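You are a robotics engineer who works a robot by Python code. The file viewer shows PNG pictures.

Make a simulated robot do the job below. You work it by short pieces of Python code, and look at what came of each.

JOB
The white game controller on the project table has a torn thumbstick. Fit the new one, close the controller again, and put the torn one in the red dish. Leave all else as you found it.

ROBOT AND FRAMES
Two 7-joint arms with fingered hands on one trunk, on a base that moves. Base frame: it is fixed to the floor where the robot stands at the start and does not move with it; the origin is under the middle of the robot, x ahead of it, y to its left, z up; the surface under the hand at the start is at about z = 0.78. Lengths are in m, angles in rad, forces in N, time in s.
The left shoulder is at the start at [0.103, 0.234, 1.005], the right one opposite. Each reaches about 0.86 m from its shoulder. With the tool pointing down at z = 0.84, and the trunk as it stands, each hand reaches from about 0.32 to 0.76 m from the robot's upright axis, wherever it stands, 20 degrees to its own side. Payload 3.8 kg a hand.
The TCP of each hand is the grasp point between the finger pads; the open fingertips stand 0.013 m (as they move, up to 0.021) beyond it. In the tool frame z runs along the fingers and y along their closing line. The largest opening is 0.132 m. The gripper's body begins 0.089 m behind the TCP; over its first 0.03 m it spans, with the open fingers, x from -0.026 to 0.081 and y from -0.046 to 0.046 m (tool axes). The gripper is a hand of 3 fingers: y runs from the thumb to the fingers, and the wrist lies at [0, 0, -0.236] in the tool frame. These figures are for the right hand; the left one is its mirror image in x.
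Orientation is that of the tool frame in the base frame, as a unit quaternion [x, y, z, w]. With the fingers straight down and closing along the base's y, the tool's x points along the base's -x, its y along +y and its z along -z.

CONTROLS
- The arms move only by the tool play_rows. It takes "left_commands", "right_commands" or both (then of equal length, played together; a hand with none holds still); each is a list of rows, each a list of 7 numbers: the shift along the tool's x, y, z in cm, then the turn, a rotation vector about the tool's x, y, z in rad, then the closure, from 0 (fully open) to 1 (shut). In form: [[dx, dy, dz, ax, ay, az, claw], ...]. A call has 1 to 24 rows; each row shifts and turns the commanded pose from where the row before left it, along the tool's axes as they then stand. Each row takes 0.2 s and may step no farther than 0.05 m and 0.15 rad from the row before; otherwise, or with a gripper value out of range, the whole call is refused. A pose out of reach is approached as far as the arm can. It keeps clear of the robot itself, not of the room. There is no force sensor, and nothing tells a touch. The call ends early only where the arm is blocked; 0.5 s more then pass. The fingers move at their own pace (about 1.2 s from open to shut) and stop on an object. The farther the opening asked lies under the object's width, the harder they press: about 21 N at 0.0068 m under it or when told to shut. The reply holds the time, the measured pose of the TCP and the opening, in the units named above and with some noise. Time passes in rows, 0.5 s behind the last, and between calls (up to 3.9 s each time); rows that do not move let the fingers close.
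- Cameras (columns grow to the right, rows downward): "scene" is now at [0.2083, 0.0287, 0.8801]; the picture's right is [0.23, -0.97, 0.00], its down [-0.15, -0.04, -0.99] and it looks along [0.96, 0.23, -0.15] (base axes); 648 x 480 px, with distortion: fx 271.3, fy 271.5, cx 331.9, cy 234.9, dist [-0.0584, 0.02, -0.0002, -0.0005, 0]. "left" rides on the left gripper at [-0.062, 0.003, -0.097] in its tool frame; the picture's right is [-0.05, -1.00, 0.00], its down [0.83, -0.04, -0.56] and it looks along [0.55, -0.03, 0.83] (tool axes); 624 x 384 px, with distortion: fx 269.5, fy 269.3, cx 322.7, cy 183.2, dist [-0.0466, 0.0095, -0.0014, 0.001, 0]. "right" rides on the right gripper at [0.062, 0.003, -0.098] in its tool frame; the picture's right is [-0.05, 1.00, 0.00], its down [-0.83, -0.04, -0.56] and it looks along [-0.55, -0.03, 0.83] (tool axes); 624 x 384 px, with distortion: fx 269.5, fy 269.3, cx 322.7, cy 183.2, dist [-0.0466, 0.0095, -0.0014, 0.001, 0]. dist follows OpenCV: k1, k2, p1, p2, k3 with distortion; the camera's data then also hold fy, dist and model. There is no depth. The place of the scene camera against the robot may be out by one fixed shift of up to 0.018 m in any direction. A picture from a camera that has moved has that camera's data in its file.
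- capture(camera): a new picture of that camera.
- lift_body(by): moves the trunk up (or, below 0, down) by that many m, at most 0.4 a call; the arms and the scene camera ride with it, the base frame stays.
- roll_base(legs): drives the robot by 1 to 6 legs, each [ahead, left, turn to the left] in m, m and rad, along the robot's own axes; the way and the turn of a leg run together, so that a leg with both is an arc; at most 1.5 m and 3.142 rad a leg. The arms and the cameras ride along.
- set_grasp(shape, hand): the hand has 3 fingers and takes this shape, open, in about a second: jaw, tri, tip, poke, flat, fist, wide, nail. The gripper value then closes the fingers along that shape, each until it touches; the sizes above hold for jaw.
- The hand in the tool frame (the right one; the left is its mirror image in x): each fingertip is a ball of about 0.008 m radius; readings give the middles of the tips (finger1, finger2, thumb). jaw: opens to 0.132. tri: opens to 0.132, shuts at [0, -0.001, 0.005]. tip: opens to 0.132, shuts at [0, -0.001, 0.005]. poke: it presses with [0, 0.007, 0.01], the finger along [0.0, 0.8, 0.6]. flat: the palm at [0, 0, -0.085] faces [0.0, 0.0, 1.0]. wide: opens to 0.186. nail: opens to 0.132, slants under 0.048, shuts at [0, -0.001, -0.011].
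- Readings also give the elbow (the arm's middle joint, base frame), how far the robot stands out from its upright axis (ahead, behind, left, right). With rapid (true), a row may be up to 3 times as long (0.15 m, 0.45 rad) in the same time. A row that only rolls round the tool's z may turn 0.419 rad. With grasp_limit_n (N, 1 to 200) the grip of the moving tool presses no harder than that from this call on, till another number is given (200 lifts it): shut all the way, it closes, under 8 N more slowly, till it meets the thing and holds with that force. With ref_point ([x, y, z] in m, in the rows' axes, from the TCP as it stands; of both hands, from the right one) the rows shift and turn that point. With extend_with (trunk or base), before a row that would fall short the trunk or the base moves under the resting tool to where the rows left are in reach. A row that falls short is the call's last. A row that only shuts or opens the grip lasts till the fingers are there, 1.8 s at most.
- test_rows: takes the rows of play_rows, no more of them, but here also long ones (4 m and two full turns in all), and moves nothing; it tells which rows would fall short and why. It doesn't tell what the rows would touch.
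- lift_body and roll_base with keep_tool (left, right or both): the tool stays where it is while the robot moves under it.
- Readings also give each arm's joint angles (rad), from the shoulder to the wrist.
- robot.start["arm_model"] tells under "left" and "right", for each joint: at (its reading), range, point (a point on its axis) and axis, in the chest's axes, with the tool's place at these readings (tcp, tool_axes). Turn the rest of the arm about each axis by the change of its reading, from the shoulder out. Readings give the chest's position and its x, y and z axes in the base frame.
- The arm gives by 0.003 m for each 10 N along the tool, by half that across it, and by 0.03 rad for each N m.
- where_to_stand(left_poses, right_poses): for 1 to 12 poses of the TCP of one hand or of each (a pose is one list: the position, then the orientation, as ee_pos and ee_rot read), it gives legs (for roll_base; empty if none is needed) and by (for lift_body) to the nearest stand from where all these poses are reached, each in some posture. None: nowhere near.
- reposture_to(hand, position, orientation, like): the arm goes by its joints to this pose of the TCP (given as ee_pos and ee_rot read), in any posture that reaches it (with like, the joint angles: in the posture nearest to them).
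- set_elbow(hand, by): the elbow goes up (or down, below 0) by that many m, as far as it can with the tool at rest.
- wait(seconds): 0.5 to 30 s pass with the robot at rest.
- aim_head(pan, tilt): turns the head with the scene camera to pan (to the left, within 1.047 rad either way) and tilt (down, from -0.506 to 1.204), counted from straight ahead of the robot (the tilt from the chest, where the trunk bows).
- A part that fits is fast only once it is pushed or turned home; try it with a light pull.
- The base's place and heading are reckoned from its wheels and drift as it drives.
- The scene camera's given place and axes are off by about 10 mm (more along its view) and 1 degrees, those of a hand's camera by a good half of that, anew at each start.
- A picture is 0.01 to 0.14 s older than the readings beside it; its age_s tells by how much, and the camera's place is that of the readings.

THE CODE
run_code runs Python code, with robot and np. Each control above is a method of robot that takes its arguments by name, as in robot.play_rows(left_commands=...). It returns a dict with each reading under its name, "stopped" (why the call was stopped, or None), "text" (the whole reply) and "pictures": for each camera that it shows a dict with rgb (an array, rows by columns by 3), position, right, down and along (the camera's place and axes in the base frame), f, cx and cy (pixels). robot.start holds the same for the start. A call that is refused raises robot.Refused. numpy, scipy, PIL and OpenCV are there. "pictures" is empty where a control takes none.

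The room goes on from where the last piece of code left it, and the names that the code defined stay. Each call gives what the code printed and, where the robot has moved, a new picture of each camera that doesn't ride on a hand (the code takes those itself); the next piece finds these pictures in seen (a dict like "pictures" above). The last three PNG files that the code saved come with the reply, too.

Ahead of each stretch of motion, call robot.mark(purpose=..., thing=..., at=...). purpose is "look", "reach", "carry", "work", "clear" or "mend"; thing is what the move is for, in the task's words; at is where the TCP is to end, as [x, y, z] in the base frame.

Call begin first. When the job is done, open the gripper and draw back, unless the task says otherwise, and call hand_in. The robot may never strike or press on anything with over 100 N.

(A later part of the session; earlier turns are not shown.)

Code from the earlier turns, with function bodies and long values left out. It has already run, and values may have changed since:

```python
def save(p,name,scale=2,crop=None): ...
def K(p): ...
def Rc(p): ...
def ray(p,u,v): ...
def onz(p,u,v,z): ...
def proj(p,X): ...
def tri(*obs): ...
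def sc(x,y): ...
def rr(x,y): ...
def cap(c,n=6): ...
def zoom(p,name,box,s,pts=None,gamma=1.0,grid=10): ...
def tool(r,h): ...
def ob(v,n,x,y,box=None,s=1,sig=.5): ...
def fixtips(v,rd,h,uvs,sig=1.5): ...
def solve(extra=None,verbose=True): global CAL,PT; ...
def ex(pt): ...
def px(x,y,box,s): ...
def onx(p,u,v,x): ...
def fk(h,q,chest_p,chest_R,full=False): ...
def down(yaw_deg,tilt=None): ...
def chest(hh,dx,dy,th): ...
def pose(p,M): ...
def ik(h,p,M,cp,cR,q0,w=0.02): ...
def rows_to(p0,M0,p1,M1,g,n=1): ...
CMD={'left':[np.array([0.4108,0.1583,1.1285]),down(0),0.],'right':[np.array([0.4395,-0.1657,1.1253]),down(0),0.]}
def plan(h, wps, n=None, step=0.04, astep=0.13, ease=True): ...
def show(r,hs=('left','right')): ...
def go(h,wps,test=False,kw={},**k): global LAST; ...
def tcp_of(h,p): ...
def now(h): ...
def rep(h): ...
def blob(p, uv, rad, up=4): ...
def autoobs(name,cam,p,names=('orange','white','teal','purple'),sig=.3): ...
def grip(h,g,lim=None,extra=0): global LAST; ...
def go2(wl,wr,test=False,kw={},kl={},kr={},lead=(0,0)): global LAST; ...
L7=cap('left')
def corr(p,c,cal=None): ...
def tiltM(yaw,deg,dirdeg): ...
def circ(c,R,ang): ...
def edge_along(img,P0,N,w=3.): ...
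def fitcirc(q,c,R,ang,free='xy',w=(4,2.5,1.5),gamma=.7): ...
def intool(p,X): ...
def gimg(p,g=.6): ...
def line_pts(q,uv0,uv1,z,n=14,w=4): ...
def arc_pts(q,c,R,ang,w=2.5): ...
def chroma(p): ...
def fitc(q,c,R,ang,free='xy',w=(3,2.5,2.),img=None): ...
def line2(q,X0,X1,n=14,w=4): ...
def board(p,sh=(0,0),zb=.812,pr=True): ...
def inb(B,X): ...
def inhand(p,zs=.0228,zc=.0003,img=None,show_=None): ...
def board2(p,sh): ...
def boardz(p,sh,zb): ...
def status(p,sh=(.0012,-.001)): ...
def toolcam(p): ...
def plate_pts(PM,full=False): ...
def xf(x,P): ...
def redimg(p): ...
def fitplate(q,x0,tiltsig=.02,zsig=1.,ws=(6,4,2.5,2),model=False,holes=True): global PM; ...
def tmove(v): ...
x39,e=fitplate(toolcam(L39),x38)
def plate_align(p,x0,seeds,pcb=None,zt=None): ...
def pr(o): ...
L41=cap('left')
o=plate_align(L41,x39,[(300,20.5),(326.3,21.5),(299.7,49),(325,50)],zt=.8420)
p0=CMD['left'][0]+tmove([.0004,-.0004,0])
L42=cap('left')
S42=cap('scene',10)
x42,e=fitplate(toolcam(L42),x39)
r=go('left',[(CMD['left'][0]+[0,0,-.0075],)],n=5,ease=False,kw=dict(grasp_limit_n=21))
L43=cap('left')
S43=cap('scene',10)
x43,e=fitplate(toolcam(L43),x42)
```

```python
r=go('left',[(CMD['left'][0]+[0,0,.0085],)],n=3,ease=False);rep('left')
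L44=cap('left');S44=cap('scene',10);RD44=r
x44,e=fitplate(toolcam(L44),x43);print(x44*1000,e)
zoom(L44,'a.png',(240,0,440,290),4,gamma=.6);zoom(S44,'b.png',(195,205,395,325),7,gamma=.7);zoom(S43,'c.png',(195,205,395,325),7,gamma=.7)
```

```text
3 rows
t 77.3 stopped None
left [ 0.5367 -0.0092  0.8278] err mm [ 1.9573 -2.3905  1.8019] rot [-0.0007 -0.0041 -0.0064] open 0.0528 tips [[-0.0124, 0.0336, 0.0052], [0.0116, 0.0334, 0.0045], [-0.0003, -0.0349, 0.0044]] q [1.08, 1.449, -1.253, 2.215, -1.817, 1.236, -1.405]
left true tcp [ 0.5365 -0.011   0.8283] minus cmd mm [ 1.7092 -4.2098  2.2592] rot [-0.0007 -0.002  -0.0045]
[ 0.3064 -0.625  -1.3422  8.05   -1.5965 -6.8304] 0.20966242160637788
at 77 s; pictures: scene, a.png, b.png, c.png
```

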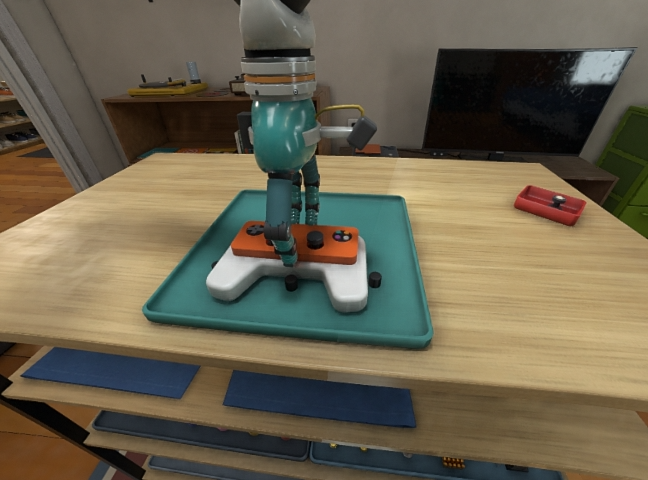

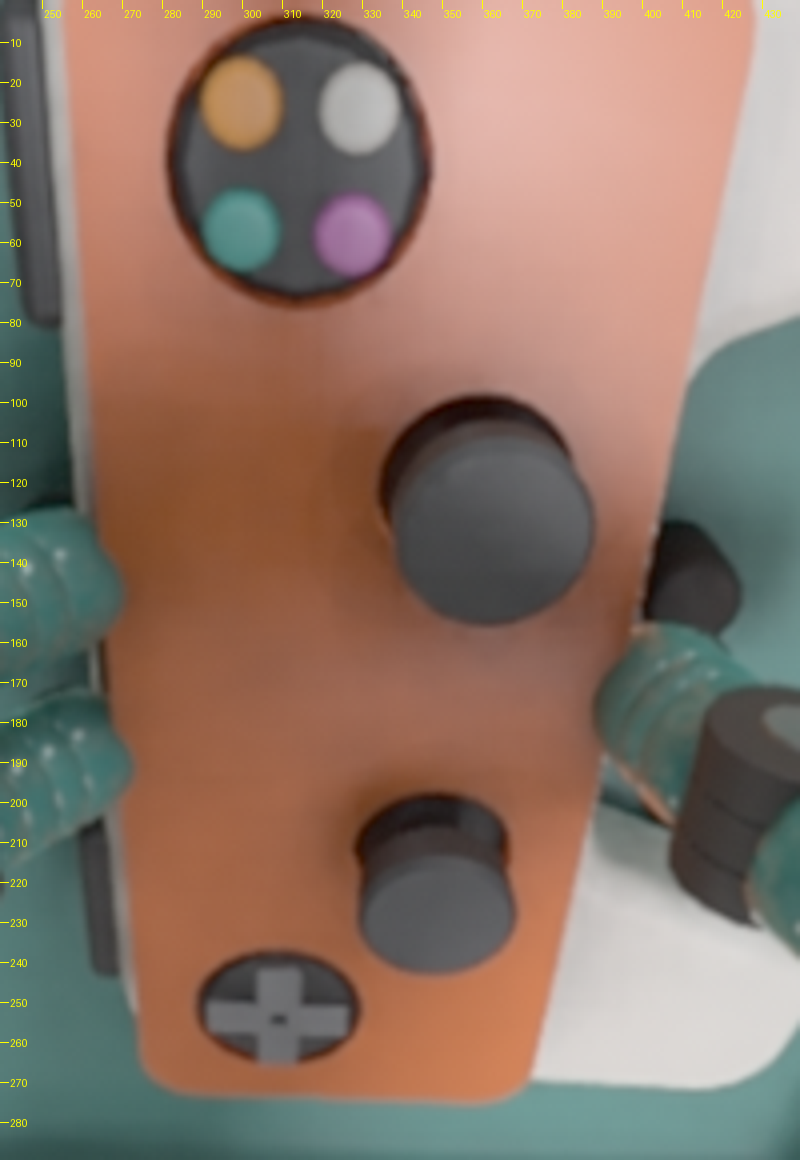

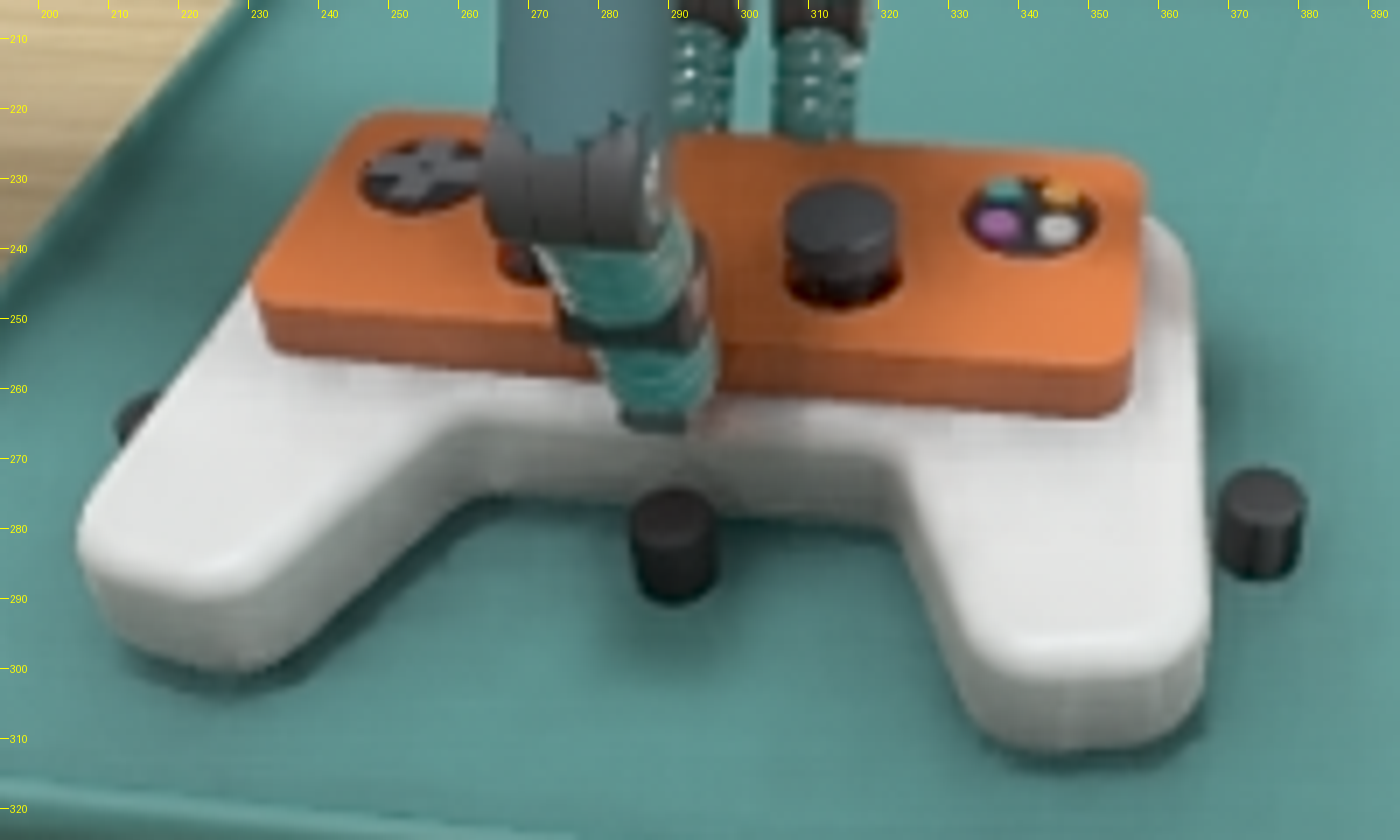

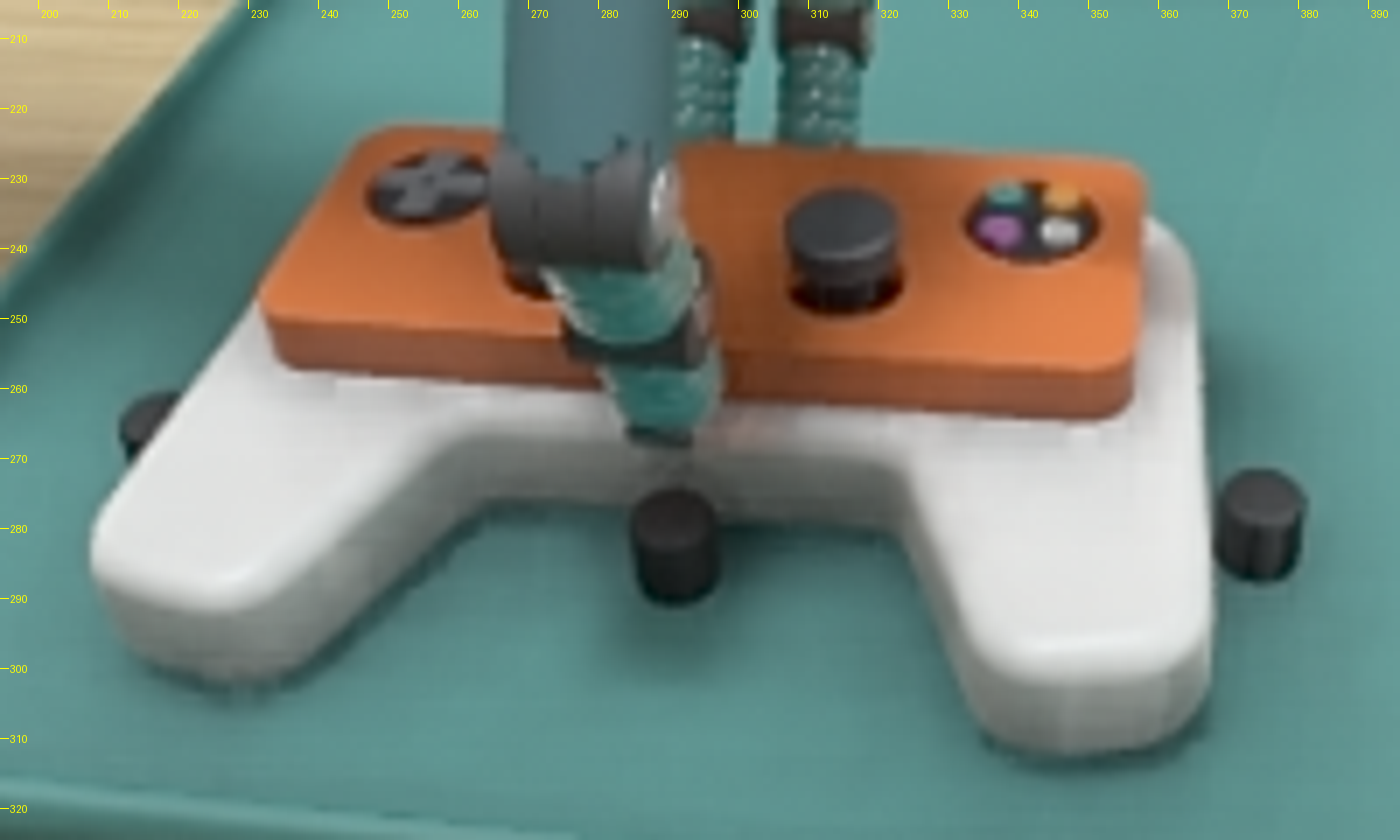

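```python
robot.mark(purpose="clear",thing="white game controller",at=[.50,.17,.94])
rows,end=plan('left',[(CMD['left'][0]+[0,0,-.0055],)],n=2)
rows+=[[0,0,0,0,0,0,.4],[0,0,0,0,0,0,.4]]
r=robot.play_rows(left_commands=rows);CMD['left']=end;CMD['left'][2]=.4;show(r,['left'])
L45=cap('left');x45,e=fitplate(toolcam(L45),x43);print(x45*1000,e)
pr(plate_align(L45,x45,[(299.5,25.5),(329,26.5),(299,57.5),(327.5,58.5)]))
p0=CMD['left'][0]
W=[(p0+[0,0,.045],None,.3),([.53,.17,.925],None,0.)]
go('left',W,test=True)
r=go('left',W)
L46=cap('left');S46=cap('scene',10)
zoom(L45,'a.png',(240,0,440,290),4,gamma=.6);zoom(S46,'b.png',(195,205,395,325),7,gamma=.7);save(S46,'c.png')
```

```text
t 79.0 stopped None
left [ 0.5371 -0.0092  0.8225] err mm [ 2.3573 -2.3905  2.0019] rot [ 0.0021 -0.0013 -0.0036] open 0.0776 tips [[-0.0114, 0.0465, 0.0048], [0.0122, 0.0472, 0.0045], [-0.0003, -0.0483, 0.0038]] q [1.072, 1.44, -1.258, 2.206, -1.827, 1.23, -1.405]
[ 0.3297 -0.5908  1.6791 -4.4278 -5.8066 -6.881 ] 0.17446860221951183
{'x': array([ 0.33, -0.59,  1.68, -4.45, -6.  , -6.89]), 'btn': array([  8.99, -52.45]), 'side': np.float64(10.01), 'tilt': array([ 7.75, -0.42])}
8 every row is in reach
left fingertips at the last pose, as now bent (base frame): [[0.58, 0.157, 0.923], [0.579, 0.181, 0.923], [0.483, 0.166, 0.924]]
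8 rows
t 81.1 stopped None
left [0.5314 0.1678 0.929 ] err mm [ 1.4 -2.2  4. ] rot [ 0.0007 -0.0027 -0.0064] open 0.1322 tips [[-0.0118, 0.0734, 0.0056], [0.0123, 0.0737, 0.0048], [-0.0005, -0.075, 0.0042]] q [1.052, 2.215, -1.312, 2.403, -1.435, 0.995, -2.004]
at 81 s; pictures: scene, a.png, b.png, c.png
```

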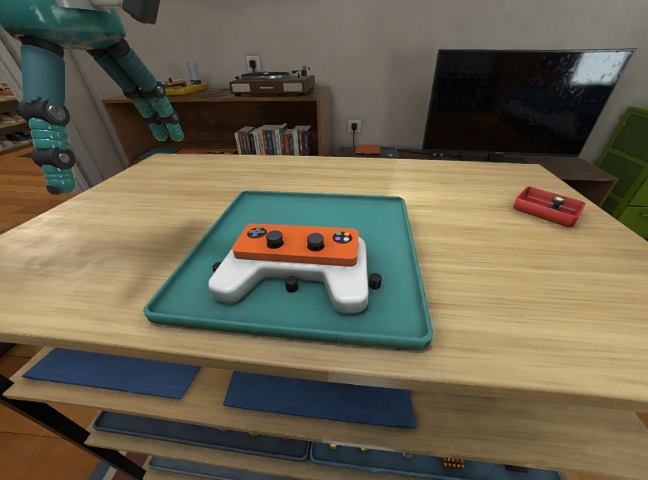

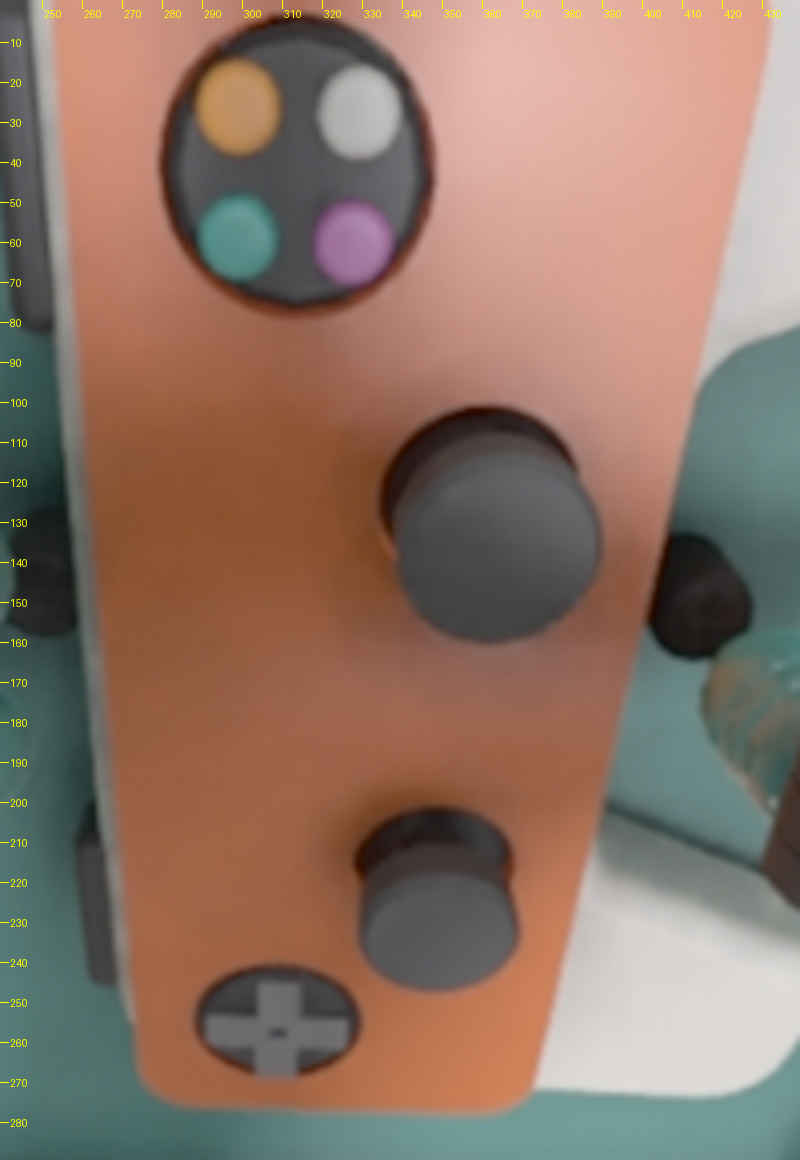

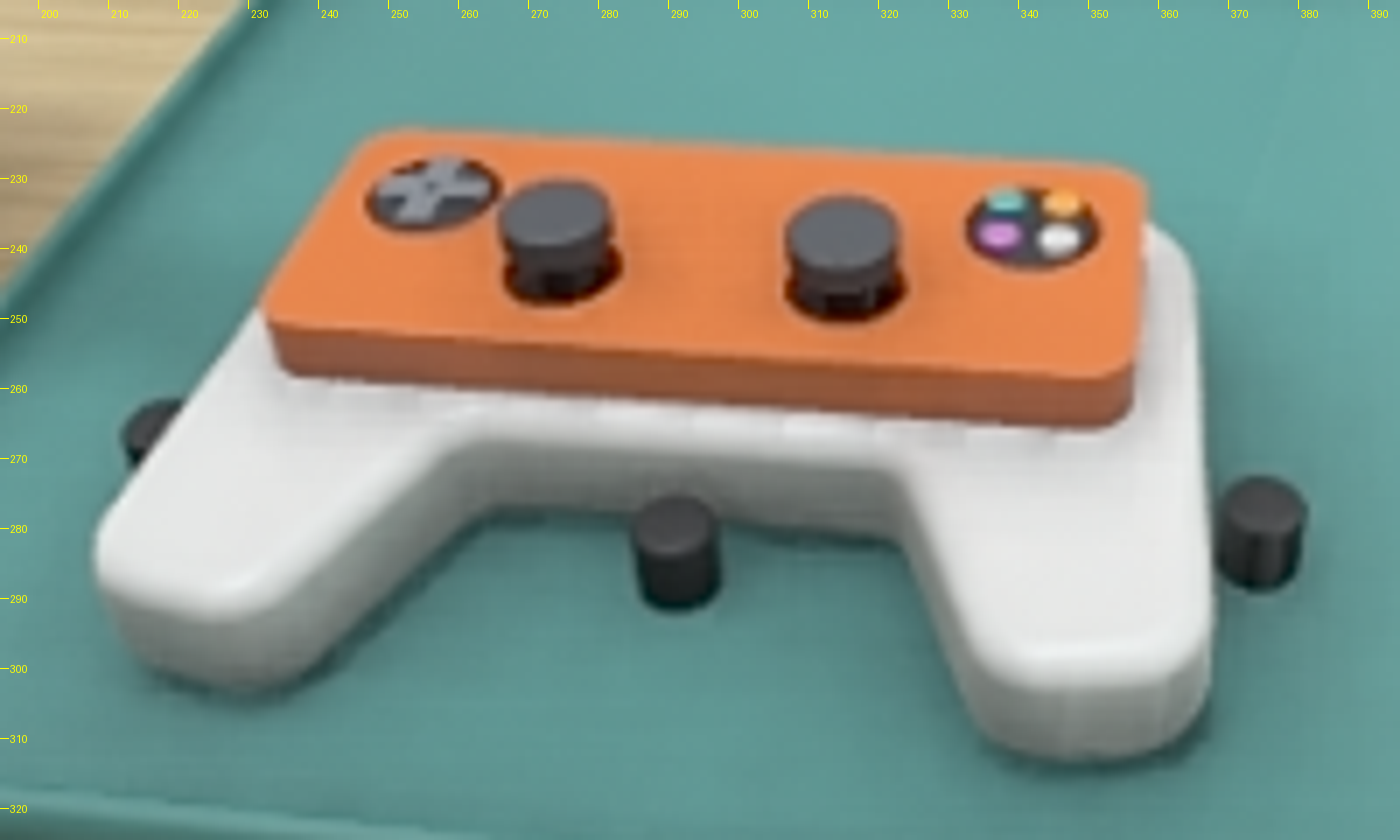

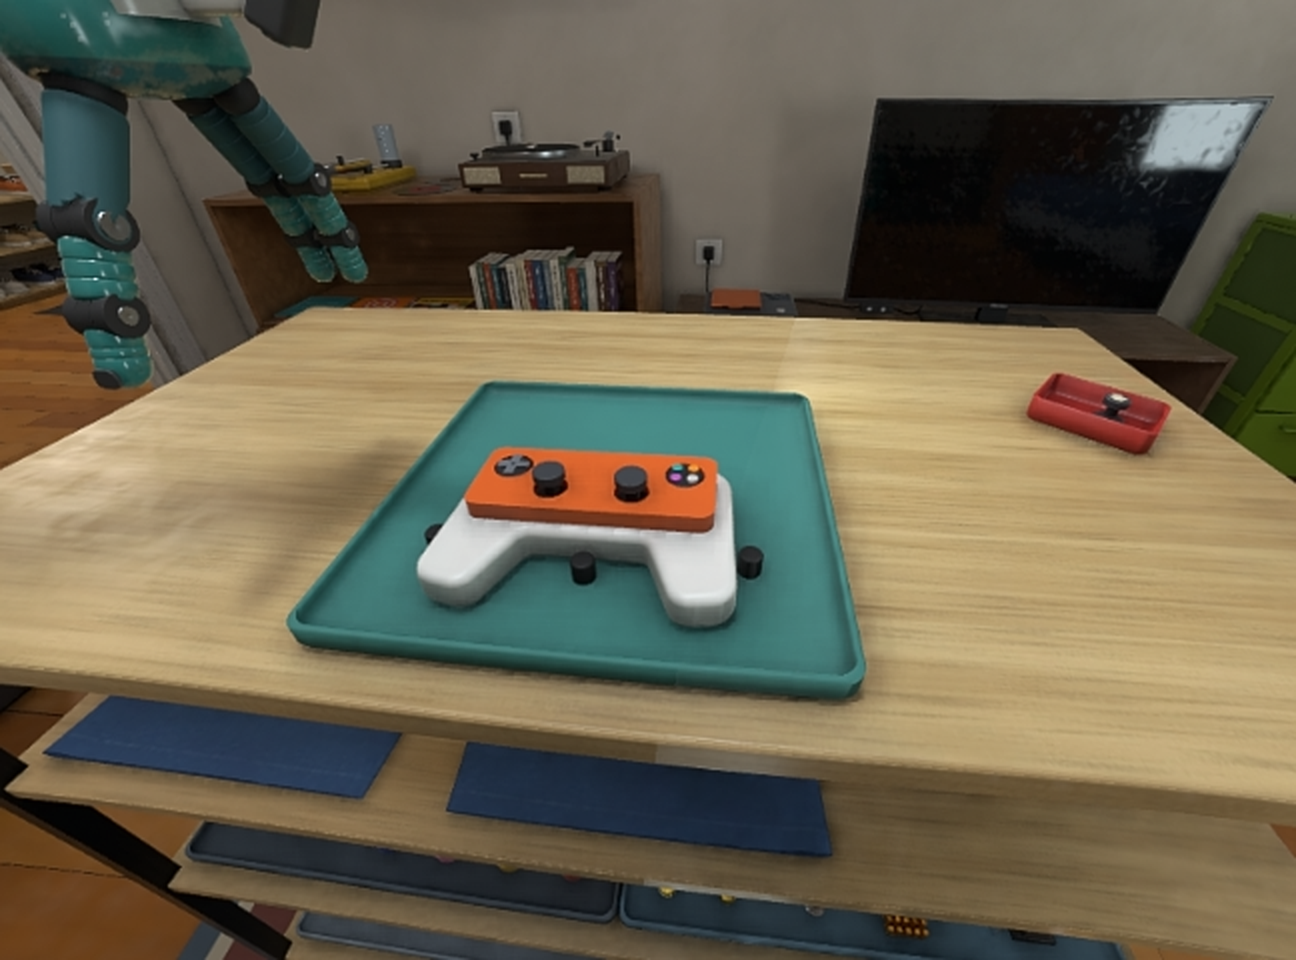

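Request:
hand_in()

```text
Handed in.
```

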